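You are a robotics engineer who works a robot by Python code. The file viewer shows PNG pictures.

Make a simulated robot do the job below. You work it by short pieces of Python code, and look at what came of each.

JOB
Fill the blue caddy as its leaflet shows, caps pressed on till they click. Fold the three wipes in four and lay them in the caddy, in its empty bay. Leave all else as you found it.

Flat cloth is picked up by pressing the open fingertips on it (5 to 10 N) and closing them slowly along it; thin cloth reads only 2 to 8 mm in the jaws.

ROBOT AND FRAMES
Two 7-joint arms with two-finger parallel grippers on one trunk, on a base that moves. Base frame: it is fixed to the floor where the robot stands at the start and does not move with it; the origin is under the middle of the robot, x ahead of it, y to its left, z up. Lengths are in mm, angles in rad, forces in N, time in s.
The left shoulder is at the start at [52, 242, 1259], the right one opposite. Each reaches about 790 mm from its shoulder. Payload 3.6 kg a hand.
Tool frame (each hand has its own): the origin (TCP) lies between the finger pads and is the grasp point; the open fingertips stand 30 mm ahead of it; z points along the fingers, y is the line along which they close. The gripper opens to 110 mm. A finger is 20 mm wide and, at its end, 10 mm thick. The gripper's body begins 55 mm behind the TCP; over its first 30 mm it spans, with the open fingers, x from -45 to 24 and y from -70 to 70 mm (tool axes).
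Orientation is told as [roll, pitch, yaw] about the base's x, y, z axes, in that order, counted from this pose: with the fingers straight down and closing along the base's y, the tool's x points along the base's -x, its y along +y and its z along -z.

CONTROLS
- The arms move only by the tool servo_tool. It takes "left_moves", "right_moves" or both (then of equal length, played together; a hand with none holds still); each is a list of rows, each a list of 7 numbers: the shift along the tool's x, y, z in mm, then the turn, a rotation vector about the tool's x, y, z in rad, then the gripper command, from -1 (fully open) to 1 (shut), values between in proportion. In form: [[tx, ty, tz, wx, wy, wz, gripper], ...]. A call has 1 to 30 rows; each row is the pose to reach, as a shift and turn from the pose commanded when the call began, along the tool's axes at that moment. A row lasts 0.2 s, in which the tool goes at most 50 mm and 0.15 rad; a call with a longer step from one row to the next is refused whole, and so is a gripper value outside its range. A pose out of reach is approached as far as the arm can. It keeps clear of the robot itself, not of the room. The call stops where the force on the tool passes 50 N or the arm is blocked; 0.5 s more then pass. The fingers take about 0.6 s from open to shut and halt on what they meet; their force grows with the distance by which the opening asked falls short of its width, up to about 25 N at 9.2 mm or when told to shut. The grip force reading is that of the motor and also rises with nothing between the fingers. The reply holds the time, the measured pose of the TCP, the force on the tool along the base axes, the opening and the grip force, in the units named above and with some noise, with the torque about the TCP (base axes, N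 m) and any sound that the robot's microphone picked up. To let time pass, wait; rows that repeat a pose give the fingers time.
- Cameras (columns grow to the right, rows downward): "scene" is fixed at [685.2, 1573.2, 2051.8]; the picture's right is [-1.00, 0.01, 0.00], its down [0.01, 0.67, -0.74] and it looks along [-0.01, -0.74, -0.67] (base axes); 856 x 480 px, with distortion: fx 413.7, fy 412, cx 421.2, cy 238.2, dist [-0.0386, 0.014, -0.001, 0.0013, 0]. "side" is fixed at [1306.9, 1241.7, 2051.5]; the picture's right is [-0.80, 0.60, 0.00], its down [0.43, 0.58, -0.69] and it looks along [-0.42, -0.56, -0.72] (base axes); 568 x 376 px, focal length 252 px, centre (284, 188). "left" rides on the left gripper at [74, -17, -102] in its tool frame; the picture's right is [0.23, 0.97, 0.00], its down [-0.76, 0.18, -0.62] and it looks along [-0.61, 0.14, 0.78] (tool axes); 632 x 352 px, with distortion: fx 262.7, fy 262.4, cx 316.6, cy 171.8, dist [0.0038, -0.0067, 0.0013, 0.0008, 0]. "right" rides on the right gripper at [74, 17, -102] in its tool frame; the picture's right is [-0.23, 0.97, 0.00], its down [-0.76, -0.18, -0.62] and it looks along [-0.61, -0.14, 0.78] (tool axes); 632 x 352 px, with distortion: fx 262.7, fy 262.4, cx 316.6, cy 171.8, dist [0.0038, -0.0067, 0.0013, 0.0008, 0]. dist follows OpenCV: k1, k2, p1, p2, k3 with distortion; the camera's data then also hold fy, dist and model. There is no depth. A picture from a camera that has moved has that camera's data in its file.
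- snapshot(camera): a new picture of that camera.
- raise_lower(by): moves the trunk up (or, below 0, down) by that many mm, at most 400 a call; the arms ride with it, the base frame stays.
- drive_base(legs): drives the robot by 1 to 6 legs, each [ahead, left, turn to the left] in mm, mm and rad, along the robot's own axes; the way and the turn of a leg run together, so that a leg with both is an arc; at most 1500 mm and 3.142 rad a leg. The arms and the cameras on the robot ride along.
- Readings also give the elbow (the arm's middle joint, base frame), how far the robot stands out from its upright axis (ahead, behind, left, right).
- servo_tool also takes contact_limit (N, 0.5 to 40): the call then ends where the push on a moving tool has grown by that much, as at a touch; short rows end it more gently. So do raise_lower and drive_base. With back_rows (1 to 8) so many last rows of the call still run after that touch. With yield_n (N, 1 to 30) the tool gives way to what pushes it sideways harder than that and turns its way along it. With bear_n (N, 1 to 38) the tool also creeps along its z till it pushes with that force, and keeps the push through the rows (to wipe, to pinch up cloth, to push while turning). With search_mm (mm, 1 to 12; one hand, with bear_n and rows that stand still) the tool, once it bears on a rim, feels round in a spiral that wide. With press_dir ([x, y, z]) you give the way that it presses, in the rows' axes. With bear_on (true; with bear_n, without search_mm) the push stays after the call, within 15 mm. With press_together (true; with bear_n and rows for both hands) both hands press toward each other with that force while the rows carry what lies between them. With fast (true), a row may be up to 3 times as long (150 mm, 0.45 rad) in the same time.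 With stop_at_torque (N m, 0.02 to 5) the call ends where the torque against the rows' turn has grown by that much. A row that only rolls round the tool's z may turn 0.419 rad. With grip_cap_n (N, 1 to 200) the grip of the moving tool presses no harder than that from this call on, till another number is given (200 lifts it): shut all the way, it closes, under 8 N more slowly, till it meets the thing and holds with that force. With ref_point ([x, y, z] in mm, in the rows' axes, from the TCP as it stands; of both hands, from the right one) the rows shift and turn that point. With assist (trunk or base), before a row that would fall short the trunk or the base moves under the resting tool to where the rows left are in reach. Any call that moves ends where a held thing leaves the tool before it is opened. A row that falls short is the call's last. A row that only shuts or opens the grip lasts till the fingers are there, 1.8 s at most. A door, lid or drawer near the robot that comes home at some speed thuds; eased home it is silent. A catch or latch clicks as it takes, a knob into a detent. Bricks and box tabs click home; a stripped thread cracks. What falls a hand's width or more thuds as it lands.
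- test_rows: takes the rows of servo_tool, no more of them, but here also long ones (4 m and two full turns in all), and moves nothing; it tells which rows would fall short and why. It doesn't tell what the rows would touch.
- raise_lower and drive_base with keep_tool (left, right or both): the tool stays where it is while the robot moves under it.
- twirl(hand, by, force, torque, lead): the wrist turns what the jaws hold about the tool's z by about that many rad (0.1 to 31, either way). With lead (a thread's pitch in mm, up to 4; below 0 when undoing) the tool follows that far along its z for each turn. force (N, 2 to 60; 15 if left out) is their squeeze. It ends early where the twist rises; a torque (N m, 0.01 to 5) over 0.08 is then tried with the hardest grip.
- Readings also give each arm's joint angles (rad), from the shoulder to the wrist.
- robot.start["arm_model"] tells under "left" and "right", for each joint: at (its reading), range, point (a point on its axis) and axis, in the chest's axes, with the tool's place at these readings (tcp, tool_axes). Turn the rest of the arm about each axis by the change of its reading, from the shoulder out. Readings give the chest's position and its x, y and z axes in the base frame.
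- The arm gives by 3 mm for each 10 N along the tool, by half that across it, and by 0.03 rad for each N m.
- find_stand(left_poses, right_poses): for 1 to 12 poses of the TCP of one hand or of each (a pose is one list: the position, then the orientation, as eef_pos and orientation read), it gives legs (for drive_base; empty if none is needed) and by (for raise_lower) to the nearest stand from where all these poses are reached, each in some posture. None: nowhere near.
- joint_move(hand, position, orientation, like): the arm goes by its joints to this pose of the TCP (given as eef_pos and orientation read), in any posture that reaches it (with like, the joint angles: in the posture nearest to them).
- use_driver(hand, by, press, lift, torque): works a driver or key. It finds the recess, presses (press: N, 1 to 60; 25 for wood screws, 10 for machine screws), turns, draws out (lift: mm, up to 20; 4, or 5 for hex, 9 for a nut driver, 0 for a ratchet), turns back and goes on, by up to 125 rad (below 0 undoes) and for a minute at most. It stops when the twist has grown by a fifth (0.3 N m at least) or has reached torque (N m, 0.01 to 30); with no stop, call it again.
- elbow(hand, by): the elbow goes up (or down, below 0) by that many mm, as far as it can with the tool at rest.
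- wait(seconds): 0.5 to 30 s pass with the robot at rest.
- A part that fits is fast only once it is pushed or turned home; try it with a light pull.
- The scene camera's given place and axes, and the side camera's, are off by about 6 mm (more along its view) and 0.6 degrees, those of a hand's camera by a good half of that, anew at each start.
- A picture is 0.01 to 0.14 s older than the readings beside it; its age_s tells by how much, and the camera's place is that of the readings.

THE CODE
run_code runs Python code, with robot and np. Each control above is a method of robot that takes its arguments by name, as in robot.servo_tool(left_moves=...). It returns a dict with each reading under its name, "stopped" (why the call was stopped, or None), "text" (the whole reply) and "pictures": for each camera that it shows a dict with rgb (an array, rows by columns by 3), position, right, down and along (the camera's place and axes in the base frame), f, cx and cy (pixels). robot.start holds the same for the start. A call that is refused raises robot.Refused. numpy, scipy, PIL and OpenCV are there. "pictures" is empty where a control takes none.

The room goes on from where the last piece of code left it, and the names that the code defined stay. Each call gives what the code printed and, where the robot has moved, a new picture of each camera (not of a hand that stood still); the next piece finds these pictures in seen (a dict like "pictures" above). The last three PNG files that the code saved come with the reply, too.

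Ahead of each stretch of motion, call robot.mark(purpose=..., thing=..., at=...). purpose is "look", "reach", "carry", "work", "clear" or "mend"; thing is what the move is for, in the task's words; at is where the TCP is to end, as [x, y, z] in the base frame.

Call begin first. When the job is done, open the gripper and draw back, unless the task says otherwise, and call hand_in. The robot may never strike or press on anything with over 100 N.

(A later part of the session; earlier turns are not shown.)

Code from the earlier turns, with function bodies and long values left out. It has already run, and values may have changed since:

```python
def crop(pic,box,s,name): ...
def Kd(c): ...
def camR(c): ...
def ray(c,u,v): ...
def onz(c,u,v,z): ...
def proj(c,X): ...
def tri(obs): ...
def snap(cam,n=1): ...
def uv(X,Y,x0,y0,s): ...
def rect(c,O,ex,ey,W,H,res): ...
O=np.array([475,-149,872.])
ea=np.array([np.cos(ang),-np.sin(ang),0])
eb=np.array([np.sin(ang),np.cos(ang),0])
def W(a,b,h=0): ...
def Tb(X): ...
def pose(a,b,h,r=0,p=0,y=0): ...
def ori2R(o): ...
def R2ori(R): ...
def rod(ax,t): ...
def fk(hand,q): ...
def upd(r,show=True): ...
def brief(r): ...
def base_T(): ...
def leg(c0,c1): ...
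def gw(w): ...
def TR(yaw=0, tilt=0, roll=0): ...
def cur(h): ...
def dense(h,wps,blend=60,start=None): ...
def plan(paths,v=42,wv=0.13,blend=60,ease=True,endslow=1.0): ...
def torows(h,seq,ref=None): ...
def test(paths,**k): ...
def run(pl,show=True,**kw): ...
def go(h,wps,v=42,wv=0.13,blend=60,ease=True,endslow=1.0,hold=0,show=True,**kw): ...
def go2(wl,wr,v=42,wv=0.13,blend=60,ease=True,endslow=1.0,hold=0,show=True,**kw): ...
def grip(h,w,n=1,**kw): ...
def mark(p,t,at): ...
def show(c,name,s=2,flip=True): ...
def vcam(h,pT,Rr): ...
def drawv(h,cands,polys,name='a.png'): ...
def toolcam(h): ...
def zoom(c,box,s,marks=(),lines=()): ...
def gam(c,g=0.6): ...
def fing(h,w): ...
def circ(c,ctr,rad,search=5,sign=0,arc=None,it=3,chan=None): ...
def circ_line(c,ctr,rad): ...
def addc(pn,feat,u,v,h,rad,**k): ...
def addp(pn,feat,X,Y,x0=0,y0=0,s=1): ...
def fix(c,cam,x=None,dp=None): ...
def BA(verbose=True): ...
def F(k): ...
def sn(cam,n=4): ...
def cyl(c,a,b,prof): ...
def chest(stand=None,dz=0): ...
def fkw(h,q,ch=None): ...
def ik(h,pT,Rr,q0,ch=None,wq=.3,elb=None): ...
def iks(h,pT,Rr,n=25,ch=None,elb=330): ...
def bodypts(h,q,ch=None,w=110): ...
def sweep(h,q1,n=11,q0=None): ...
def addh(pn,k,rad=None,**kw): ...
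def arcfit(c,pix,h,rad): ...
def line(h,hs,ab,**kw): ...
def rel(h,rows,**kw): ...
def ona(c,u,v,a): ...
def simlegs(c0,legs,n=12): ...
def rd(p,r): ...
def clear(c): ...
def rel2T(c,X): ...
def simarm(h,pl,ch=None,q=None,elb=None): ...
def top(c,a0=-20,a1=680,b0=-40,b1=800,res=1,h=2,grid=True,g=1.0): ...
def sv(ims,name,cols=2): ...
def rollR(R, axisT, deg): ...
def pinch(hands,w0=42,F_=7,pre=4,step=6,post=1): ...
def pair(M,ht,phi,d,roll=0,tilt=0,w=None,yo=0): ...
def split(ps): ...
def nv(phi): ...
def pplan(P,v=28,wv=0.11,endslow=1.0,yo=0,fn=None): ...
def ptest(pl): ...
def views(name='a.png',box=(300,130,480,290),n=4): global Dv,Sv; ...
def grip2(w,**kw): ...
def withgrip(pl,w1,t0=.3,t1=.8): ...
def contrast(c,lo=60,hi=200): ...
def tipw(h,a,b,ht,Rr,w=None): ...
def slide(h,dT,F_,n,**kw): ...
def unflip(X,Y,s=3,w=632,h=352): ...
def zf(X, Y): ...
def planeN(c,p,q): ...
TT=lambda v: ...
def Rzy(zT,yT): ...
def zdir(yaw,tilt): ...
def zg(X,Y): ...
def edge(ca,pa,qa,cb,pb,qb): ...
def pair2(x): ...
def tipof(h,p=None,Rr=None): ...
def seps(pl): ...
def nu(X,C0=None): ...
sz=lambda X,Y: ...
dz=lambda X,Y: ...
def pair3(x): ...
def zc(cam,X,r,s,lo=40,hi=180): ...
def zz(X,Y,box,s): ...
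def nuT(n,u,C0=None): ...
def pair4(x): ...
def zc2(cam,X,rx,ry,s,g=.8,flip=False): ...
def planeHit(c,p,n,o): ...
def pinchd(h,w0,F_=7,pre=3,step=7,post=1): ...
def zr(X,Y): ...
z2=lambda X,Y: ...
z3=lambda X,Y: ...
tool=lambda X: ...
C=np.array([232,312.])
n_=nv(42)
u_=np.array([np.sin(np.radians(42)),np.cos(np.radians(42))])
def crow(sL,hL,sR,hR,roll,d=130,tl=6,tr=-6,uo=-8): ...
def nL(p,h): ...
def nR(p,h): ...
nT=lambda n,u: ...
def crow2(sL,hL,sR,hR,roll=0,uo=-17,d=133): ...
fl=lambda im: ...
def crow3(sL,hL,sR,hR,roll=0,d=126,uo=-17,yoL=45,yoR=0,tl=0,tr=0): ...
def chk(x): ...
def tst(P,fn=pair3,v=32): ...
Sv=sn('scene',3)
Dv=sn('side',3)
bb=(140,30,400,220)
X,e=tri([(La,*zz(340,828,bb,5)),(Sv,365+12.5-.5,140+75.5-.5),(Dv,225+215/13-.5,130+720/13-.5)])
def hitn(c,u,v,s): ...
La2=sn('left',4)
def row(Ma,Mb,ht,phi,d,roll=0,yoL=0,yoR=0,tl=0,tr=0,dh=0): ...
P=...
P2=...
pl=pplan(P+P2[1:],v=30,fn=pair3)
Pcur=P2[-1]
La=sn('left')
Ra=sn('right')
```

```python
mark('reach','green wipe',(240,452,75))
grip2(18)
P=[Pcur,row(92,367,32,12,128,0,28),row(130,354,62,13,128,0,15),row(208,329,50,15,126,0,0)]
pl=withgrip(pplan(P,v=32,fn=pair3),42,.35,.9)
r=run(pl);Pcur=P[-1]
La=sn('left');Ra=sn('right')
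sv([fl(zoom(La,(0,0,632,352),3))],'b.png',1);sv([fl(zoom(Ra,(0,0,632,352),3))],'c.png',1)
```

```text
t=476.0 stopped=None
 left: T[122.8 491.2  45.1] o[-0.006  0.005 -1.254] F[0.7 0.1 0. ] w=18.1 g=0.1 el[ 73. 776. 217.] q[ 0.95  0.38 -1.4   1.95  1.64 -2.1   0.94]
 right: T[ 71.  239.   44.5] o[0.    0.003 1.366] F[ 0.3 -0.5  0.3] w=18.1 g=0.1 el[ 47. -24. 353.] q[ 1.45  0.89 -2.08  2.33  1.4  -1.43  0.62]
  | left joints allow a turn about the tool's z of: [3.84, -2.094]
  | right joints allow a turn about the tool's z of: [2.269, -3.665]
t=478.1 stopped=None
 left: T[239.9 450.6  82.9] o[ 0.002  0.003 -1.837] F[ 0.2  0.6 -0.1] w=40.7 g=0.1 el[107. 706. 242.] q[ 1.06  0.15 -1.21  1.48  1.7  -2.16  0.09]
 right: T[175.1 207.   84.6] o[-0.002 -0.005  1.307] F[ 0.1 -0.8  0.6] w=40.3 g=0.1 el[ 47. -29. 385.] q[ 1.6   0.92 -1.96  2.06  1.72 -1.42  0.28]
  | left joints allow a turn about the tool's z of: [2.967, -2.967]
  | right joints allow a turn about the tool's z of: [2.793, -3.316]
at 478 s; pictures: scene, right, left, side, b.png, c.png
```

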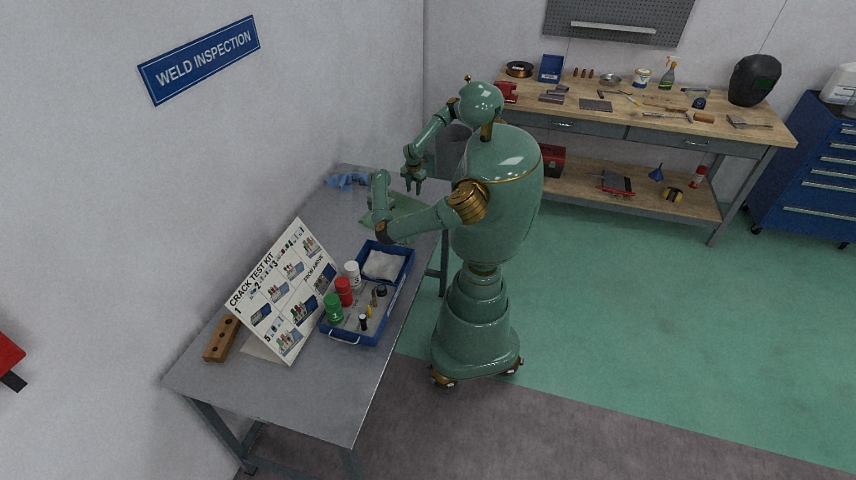

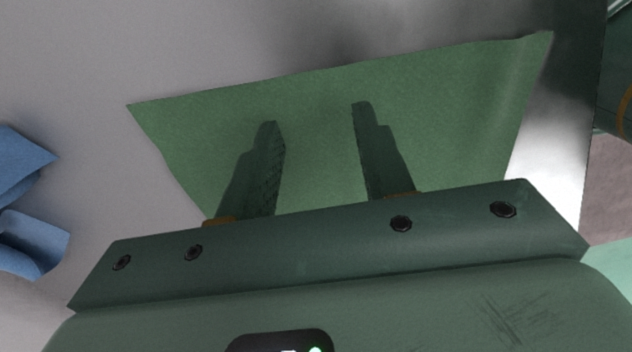

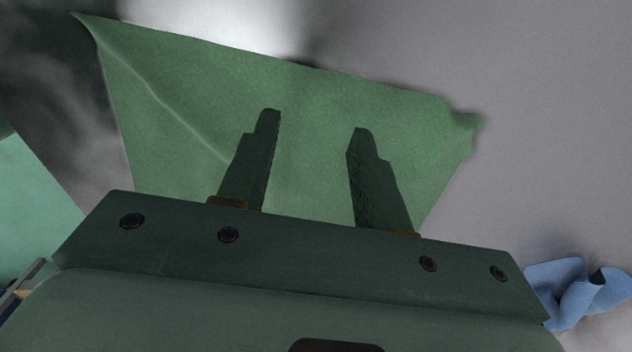

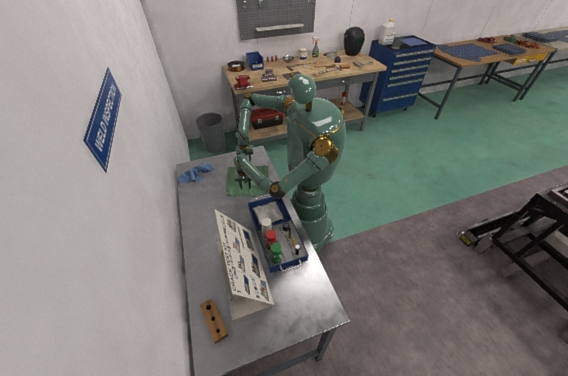

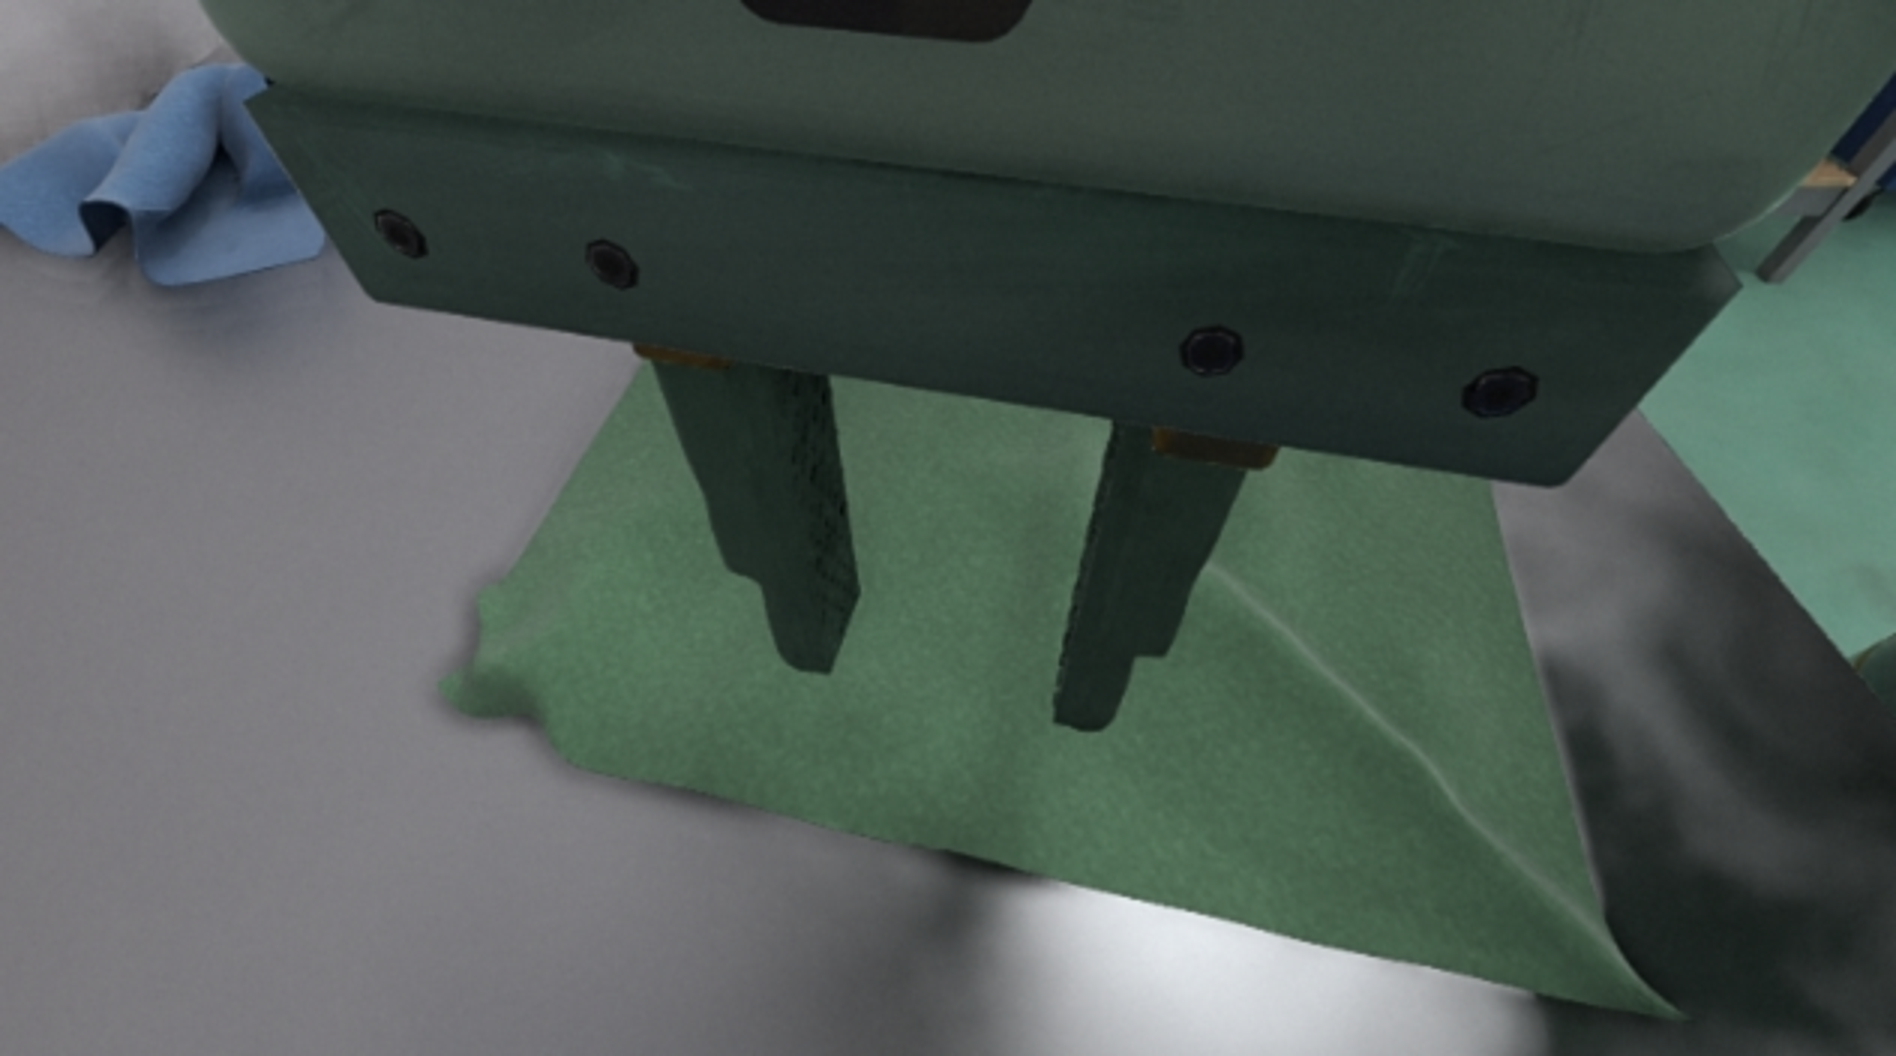

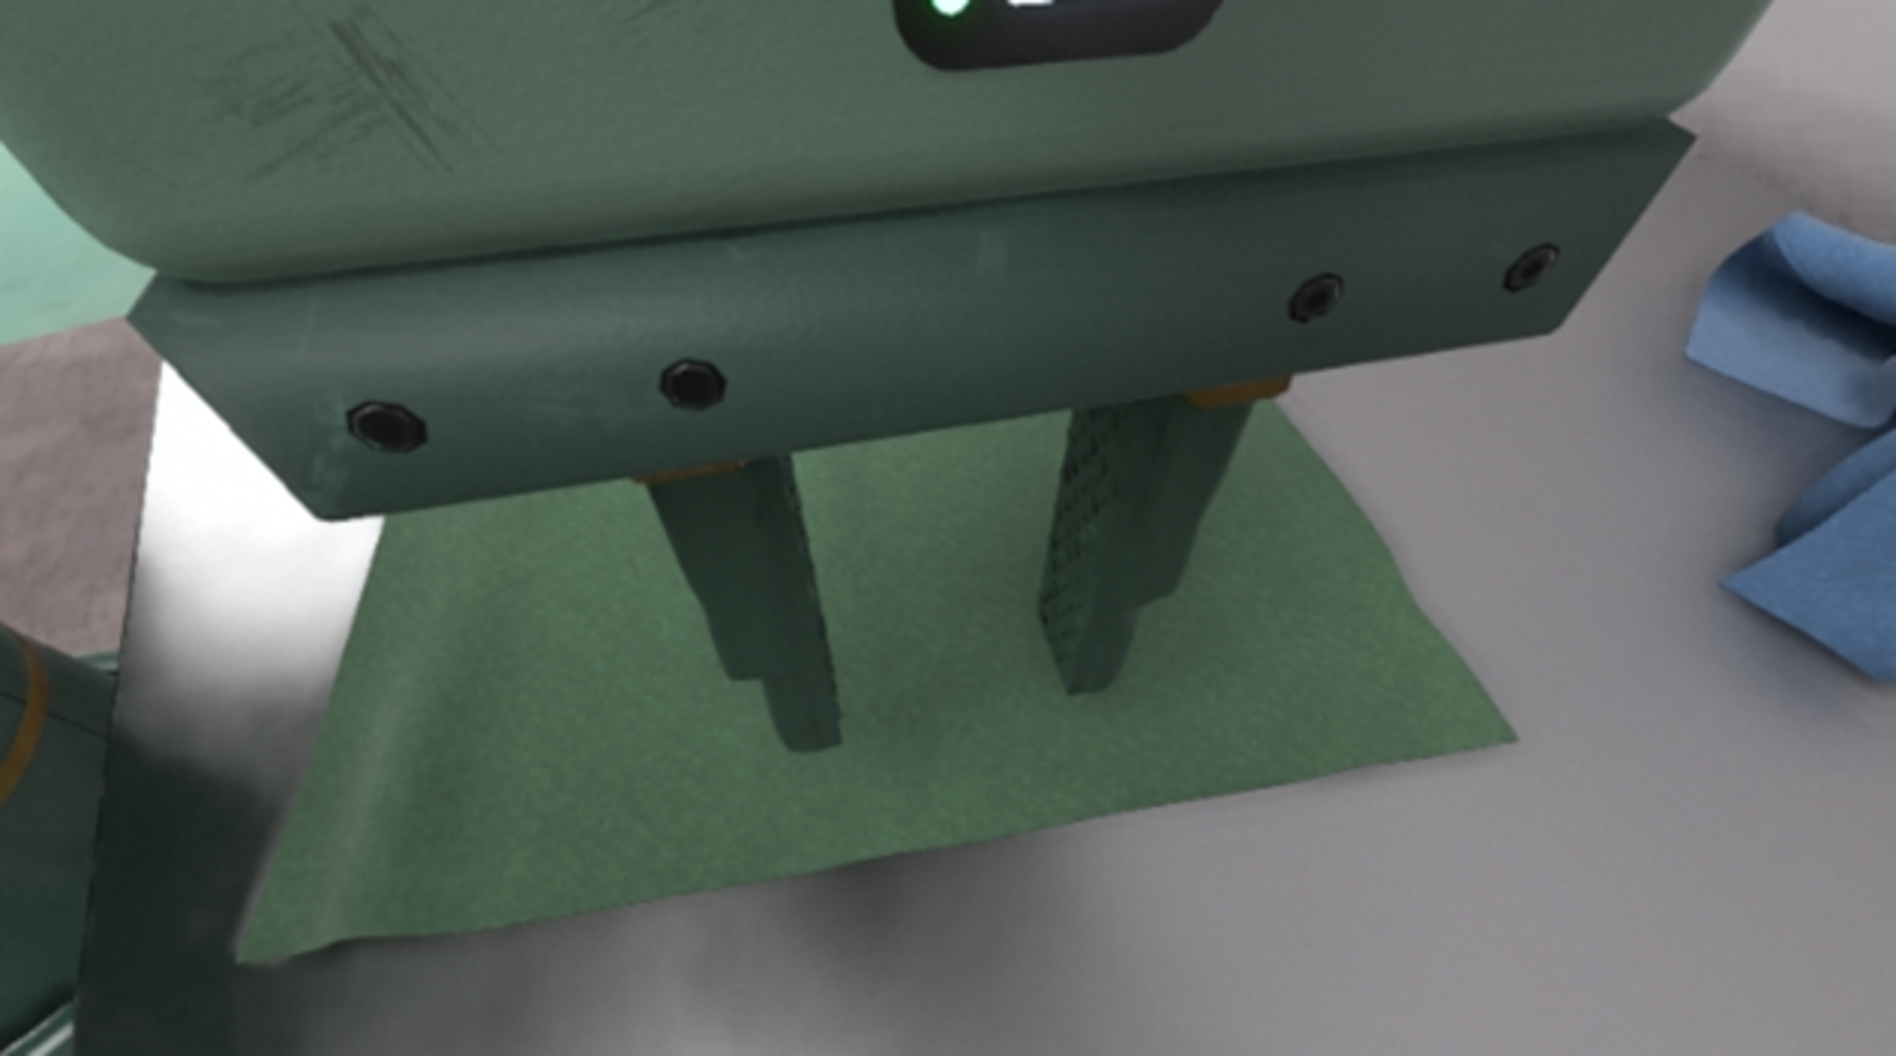

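```python
tL=lambda p,h=2:Tb(onz(La,*unflip(*p),O[2]+h));tR=lambda p,h=2:Tb(onz(Ra,*unflip(*p),O[2]+h))
FL=tL((440,687),3);NL=tL((1688,1019),4);FR=tR((1518,740));NR=tR((237,961),3)
for nm,X in [('FL',FL),('NL',NL),('FR',FR),('NR',NR),('sideL1',tL((570,762))),('sideL2',tL((1060,882))),('farL',tL((508,578))),('farL2',tL((640,365))),('nearL',tL((1603,915))),('nearL2',tL((1492,485))),('sideR',tR((900,853)))]: print(nm,X.round(1))
print([np.linalg.norm(x-y).round() for x,y in[(FL,NL),(FR,NR),(FL,FR),(NL,NR),(FL,NR),(FR,NL)]])
sv([top(La,20,440,330,560,.35),top(Ra,20,440,100,330,.35)],'b.png')
sv([fl(zoom(contrast(La,40,150),(420,80,510,180),9))],'c.png',1)
```

```text
FL [367.  425.5   3. ]
NL [ 94.9 509.3   4. ]
FR [305.9 150.1   2. ]
NR [ 28.4 241.2   3. ]
sideL1 [329.4 446.4   2. ]
sideL2 [215.4 477.9   2. ]
farL [360.9 390.9   2. ]
farL2 [342.6 298.1   2. ]
nearL [ 99.9 489.3   2. ]
nearL2 [ 65.8 365.9   2. ]
sideR [158.7 197.5   2. ]
[np.float64(285.0), np.float64(292.0), np.float64(282.0), np.float64(276.0), np.float64(386.0), np.float64(417.0)]
at 478 s; pictures: b.png, c.png
```

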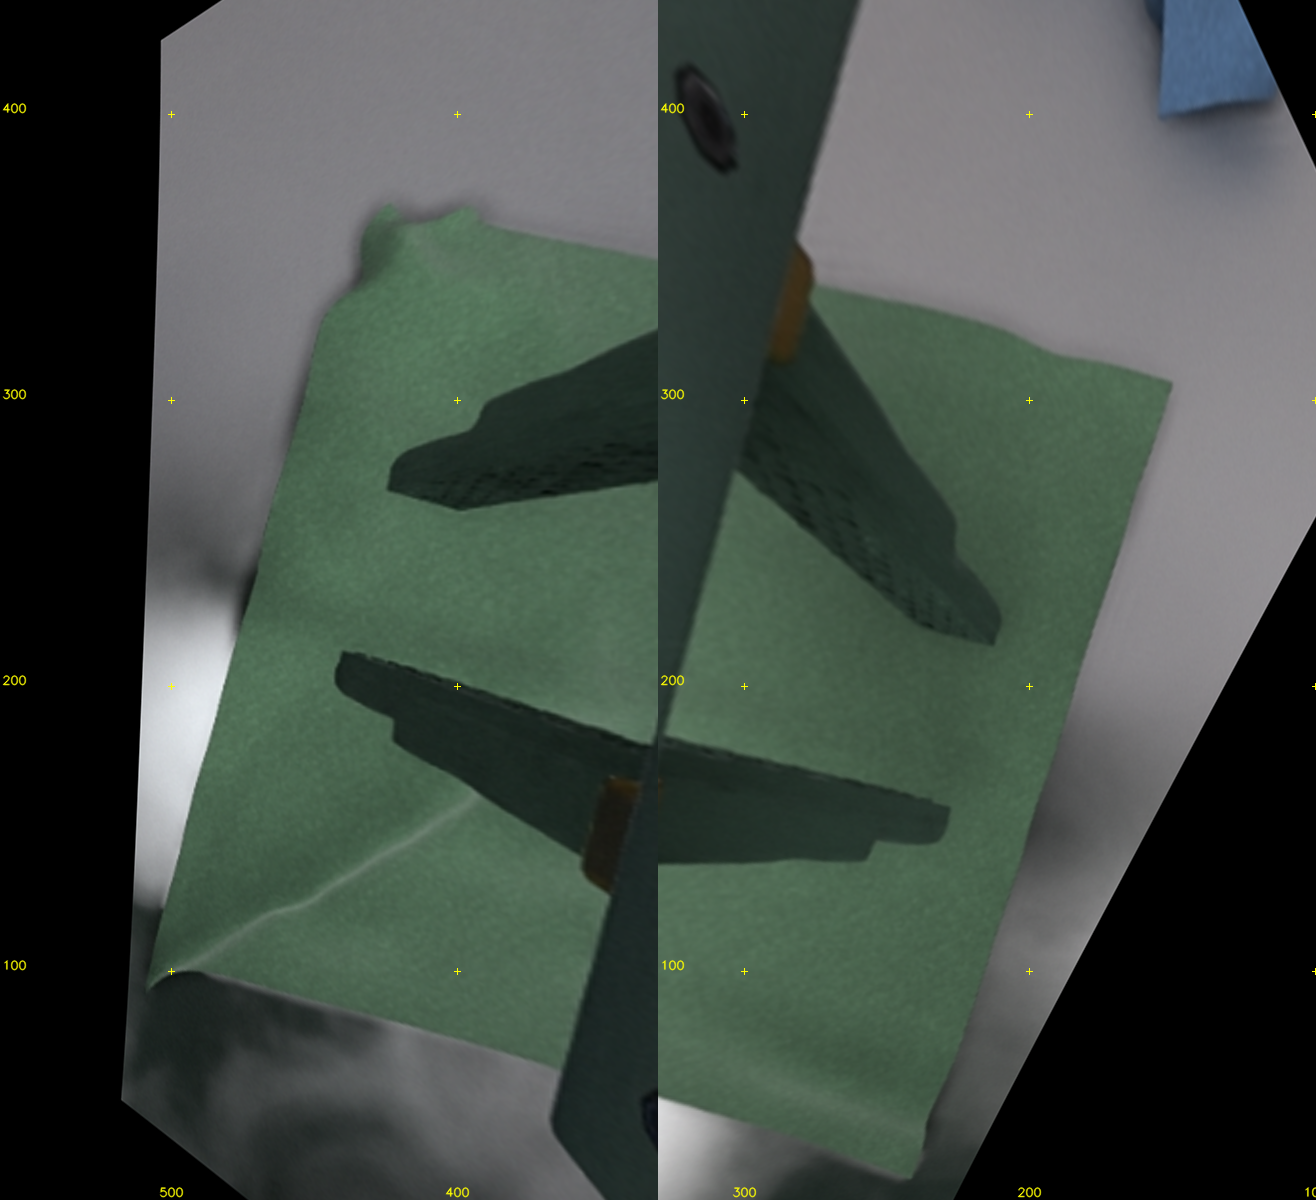

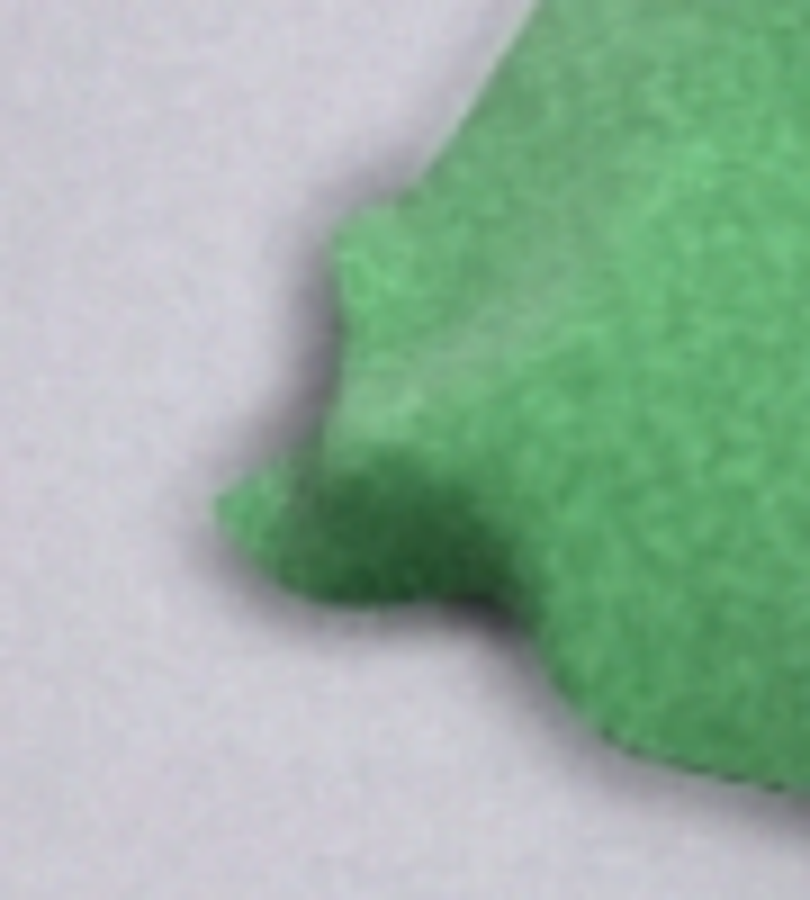

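```python
M=np.array([201.,334.])
mark('reach','green wipe',(231,457,35))
P=[Pcur,row(*M,20,13.8,126.5),row(*M,4,13.8,126.5)]
r=run(withgrip(pplan(P,v=22,fn=pair3),42,0,.4),False)
mark('work','green wipe',(231,457,30))
r=pinch(['left','right'],w0=42,F_=7.5,pre=3,step=7,post=1)
print(tipof('left'),tipof('right'))
```

```text
t=487.6 stopped=None
 left: T[231.1 456.5  33.3] o[ 0.004 -0.004 -1.811] F[ 1.1 -0.3  4.4] w=2.1 g=18.2 el[ 88. 709. 217.] q[ 0.96  0.16 -1.22  1.45  1.54 -2.03 -0.  ]
 right: T[170.6 211.4  35.2] o[-0.007  0.002  1.332] F[-0.9 -1.6  8.8] w=2.3 g=6.9 el[ 56. -17. 360.] q[ 1.48  0.87 -1.99  1.98  1.58 -1.32  0.26]
  | left joints allow a turn about the tool's z of: [2.967, -2.967]
  | right joints allow a turn about the tool's z of: [2.618, -3.142]
[2.31167778e+02 4.56352365e+02 4.79997440e-04] [170.81807457 211.28737803   0.700795  ]
at 488 s; pictures: scene, right, left, side
```

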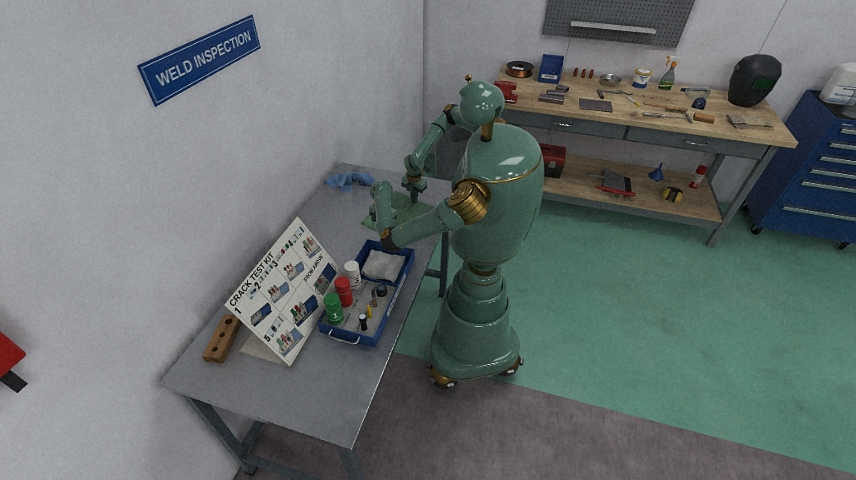

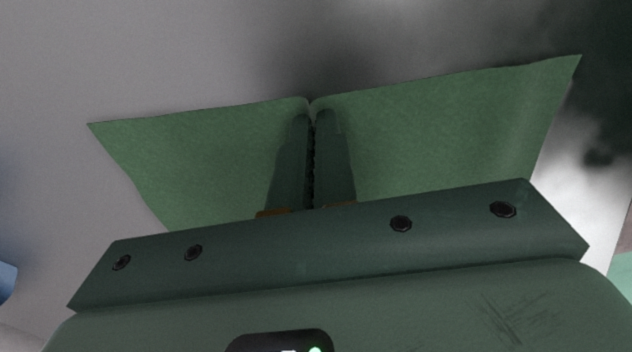

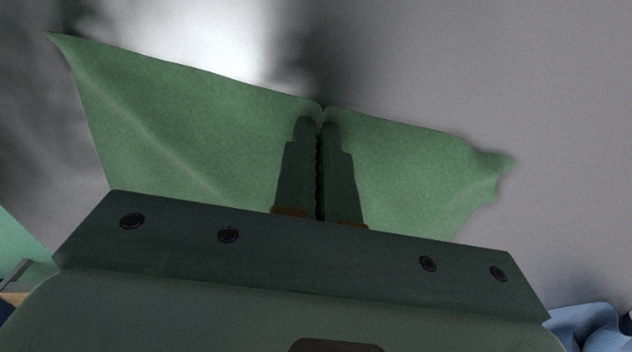

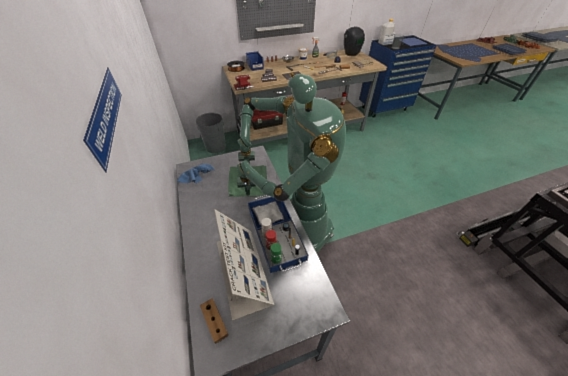

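```python
Cg=np.array([235.,310.]);Me=Cg-58*n_;Ms=Me+165*n_
P=[row(*M,0.4,13.8,126.5),row(*M,105,13.8,127.5),row(240,315,165,18,128,12),row(*Ms,158,42,128,33)]
pl=pplan(P,v=28,fn=pair3,endslow=1.5)
P2=[P[-1],row(*(Ms-28*n_),123,42,128,31),row(*(Ms-80*n_),88,42,128,29),row(*(Ms-135*n_),43,42,128,27),row(*(Me-14*n_),11,42,128,25)]
if ptest(pplan(P+P2[1:],v=28,fn=pair3)):
    mark('work','green wipe',(*(Ms+128*u_),185))
    r=run(pl);Pcur=P[-1]
    La=sn('left',2);Ra=sn('right',2)
    sv([fl(zoom(La,(0,0,632,352),2)),fl(zoom(Ra,(0,0,632,352),2))],'b.png',1)
    views('a.png')
```

```text
22 rows: every row is in reach
t=491.2 stopped=None
 left: T[389.1 344.  184.1] o[ 0.571  0.004 -2.307] F[-0.2  1.1  0.3] w=2.1 g=17.8 el[129. 631. 295.] q[ 1.23 -0.1  -1.03  1.05  1.19 -1.48 -0.92]
 right: T[217.3 153.6 184.4] o[-0.571  0.007  0.84 ] F[ 1.8 -1.7  0.3] w=2.3 g=7.3 el[ 44. -33. 439.] q[ 1.86  0.93 -2.06  2.26  1.56 -1.87  1.16]
  | left joints allow a turn about the tool's z of: [2.094, -4.189]
  | right joints allow a turn about the tool's z of: [1.745, -4.189]
at 492 s; pictures: scene, right, left, side, b.png, a.png
```

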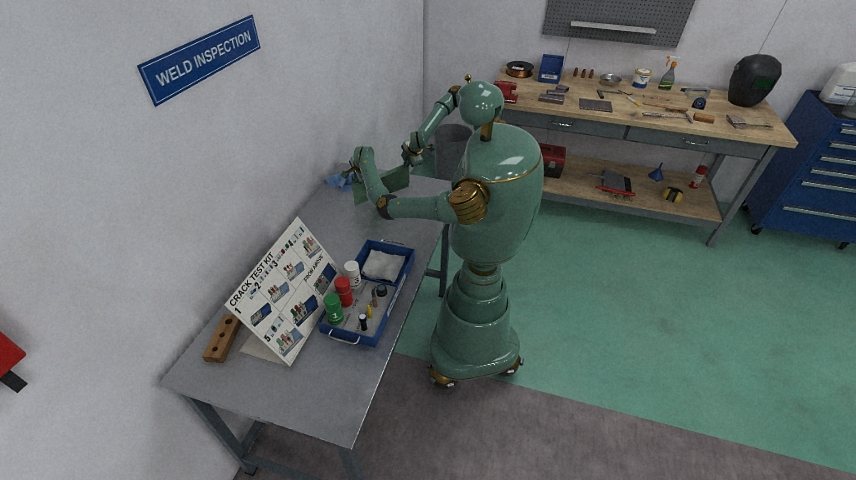

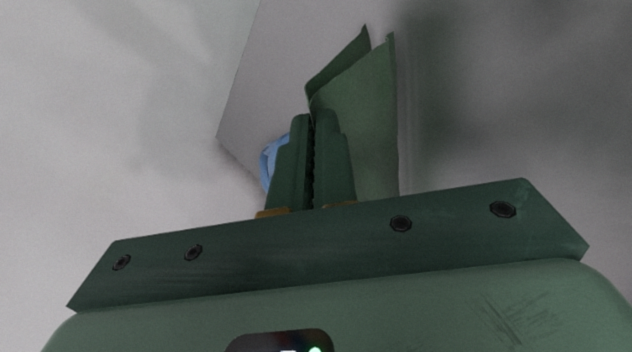

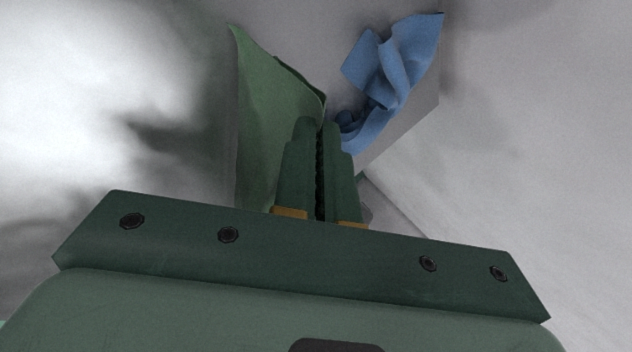

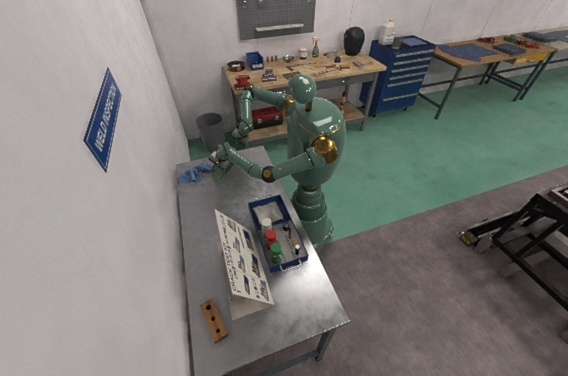

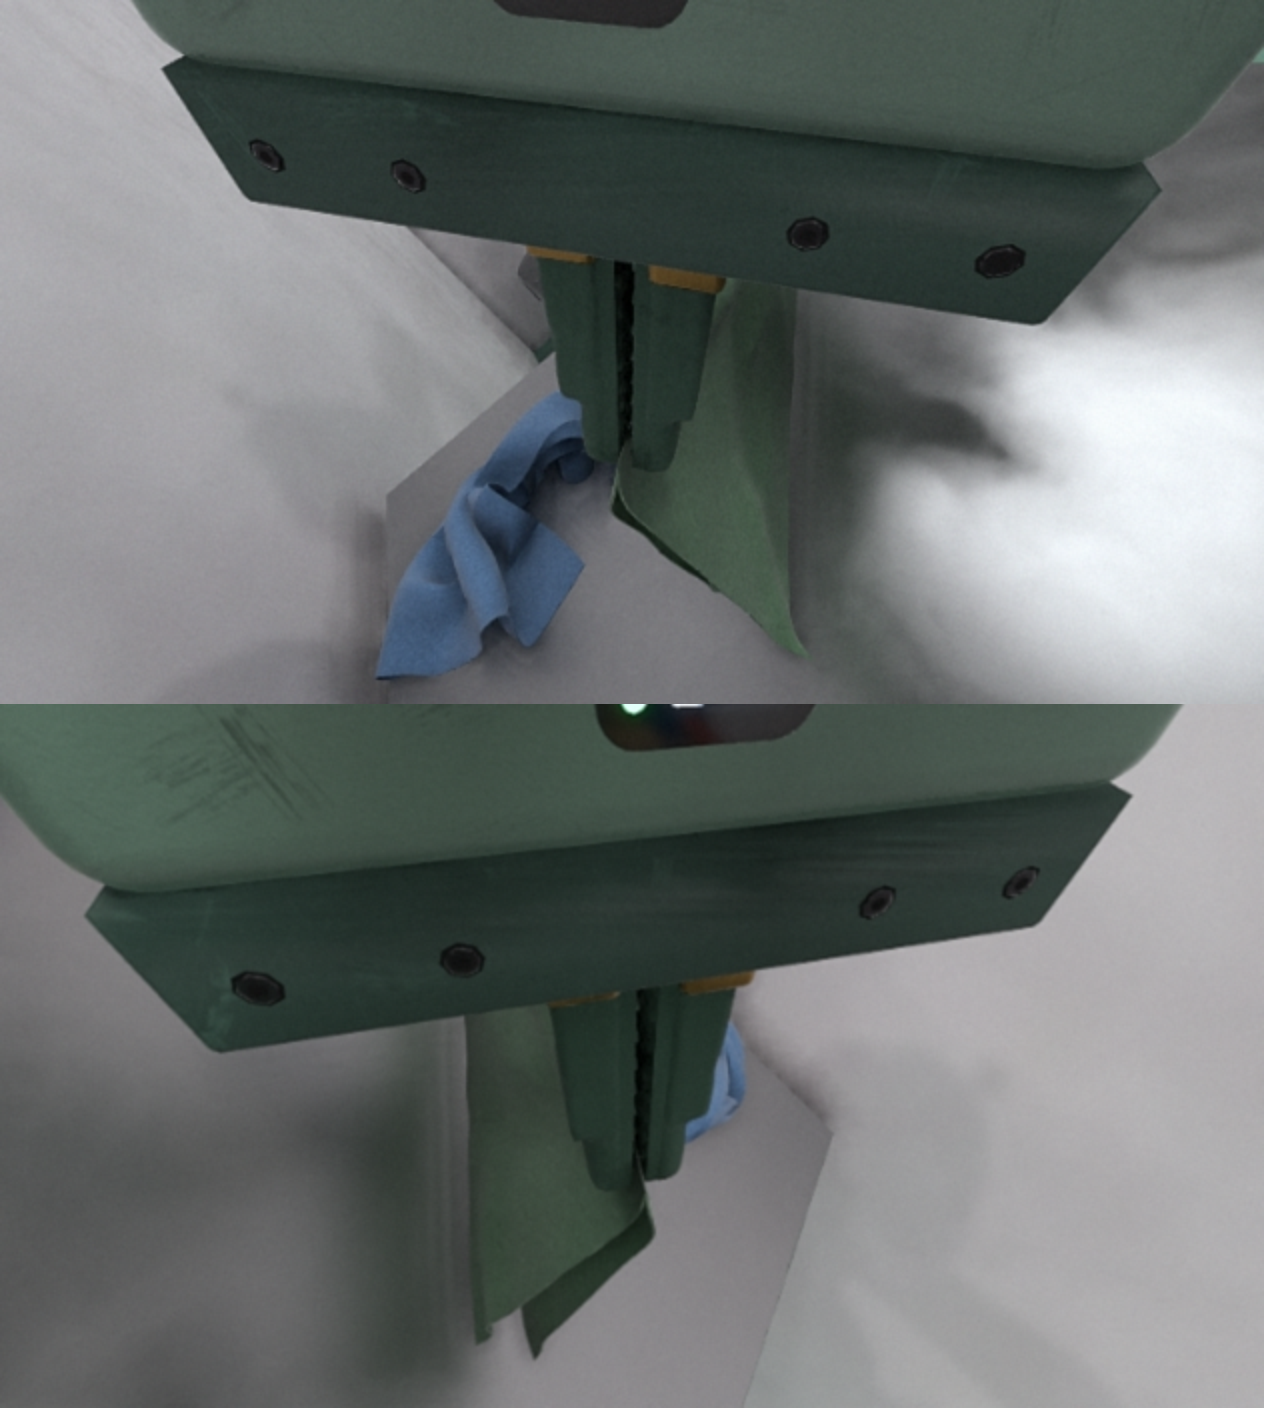

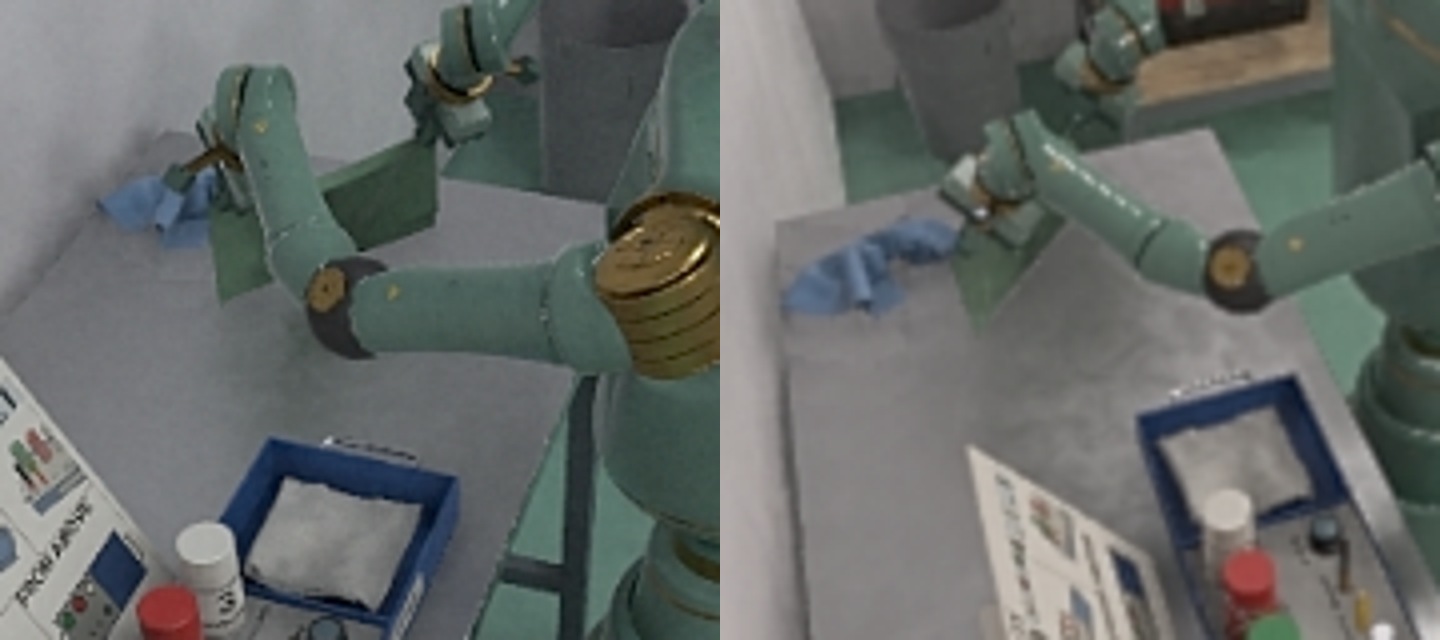

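```python
X,e=tri([(La,*unflip(806,655,2)),(Sv,300+222/4-.5,130+302/4-.5),(Dv,165+260/5-.5,120+333/5-.5)]);print(nu(Tb(X),Ms),e)
X,e=tri([(Ra,*unflip(478,1343-704,2)),(Sv,300+436/4-.5,130+224/4-.5)]);print(nu(Tb(X),Ms),e)
print(nu(tipof('left'),Ms),nu(tipof('right'),Ms))
```

```text
[ -9. 150.  38.] [1.9124983188658535, 1.342047942507481, 3.1431279573655106]
[   6. -142.   30.] [0.20983101878359808, 0.20983101878389548]
[  1. 128. 156.] [   1. -128.  155.]
at 492 s; pictures: none, as the robot has not moved
```

```python
P2=[Pcur,row(*(Ms-14*n_),134,42,128,32),row(*(Ms-48*n_),116,42,128,31),row(*(Ms-92*n_),87,42,128,29),row(*(Ms-143*n_),42,42,128,27),row(*(Me-18*n_),11,42,128,24)]
pl=pplan(P2,v=20,fn=pair3)
if ptest(pl):
    mark('work','green wipe',(*(Me-18*n_+128*u_),40))
    r=run(pl);Pcur=P2[-1]
    La=sn('left',3);Ra=sn('right',3)
    sv([fl(zoom(La,(0,0,632,352),2)),fl(zoom(Ra,(0,0,632,352),2))],'b.png',1)
    views('a.png')
```

```text
14 rows: every row is in reach
t=494.9 stopped=None
 left: T[254.1 463.7  40.6] o[ 4.2e-01 -2.0e-03 -2.3e+00] F[0.3 0.7 0.1] w=2.1 g=17.5 el[ 56. 768. 196.] q[ 0.83  0.35 -1.16  1.7   1.11 -1.57 -0.69]
 right: T[ 85.  274.6  43.2] o[-0.419 -0.007  0.832] F[ 1.  -1.5  0.4] w=2.3 g=7.2 el[119.  80. 340.] q[ 1.47  0.48 -2.21  2.31  1.38 -1.93  1.84]
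  | left joints allow a turn about the tool's z of: [2.443, -3.142]
  | right joints allow a turn about the tool's z of: [1.222, -4.887]
at 495 s; pictures: scene, right, left, side, b.png, a.png
```

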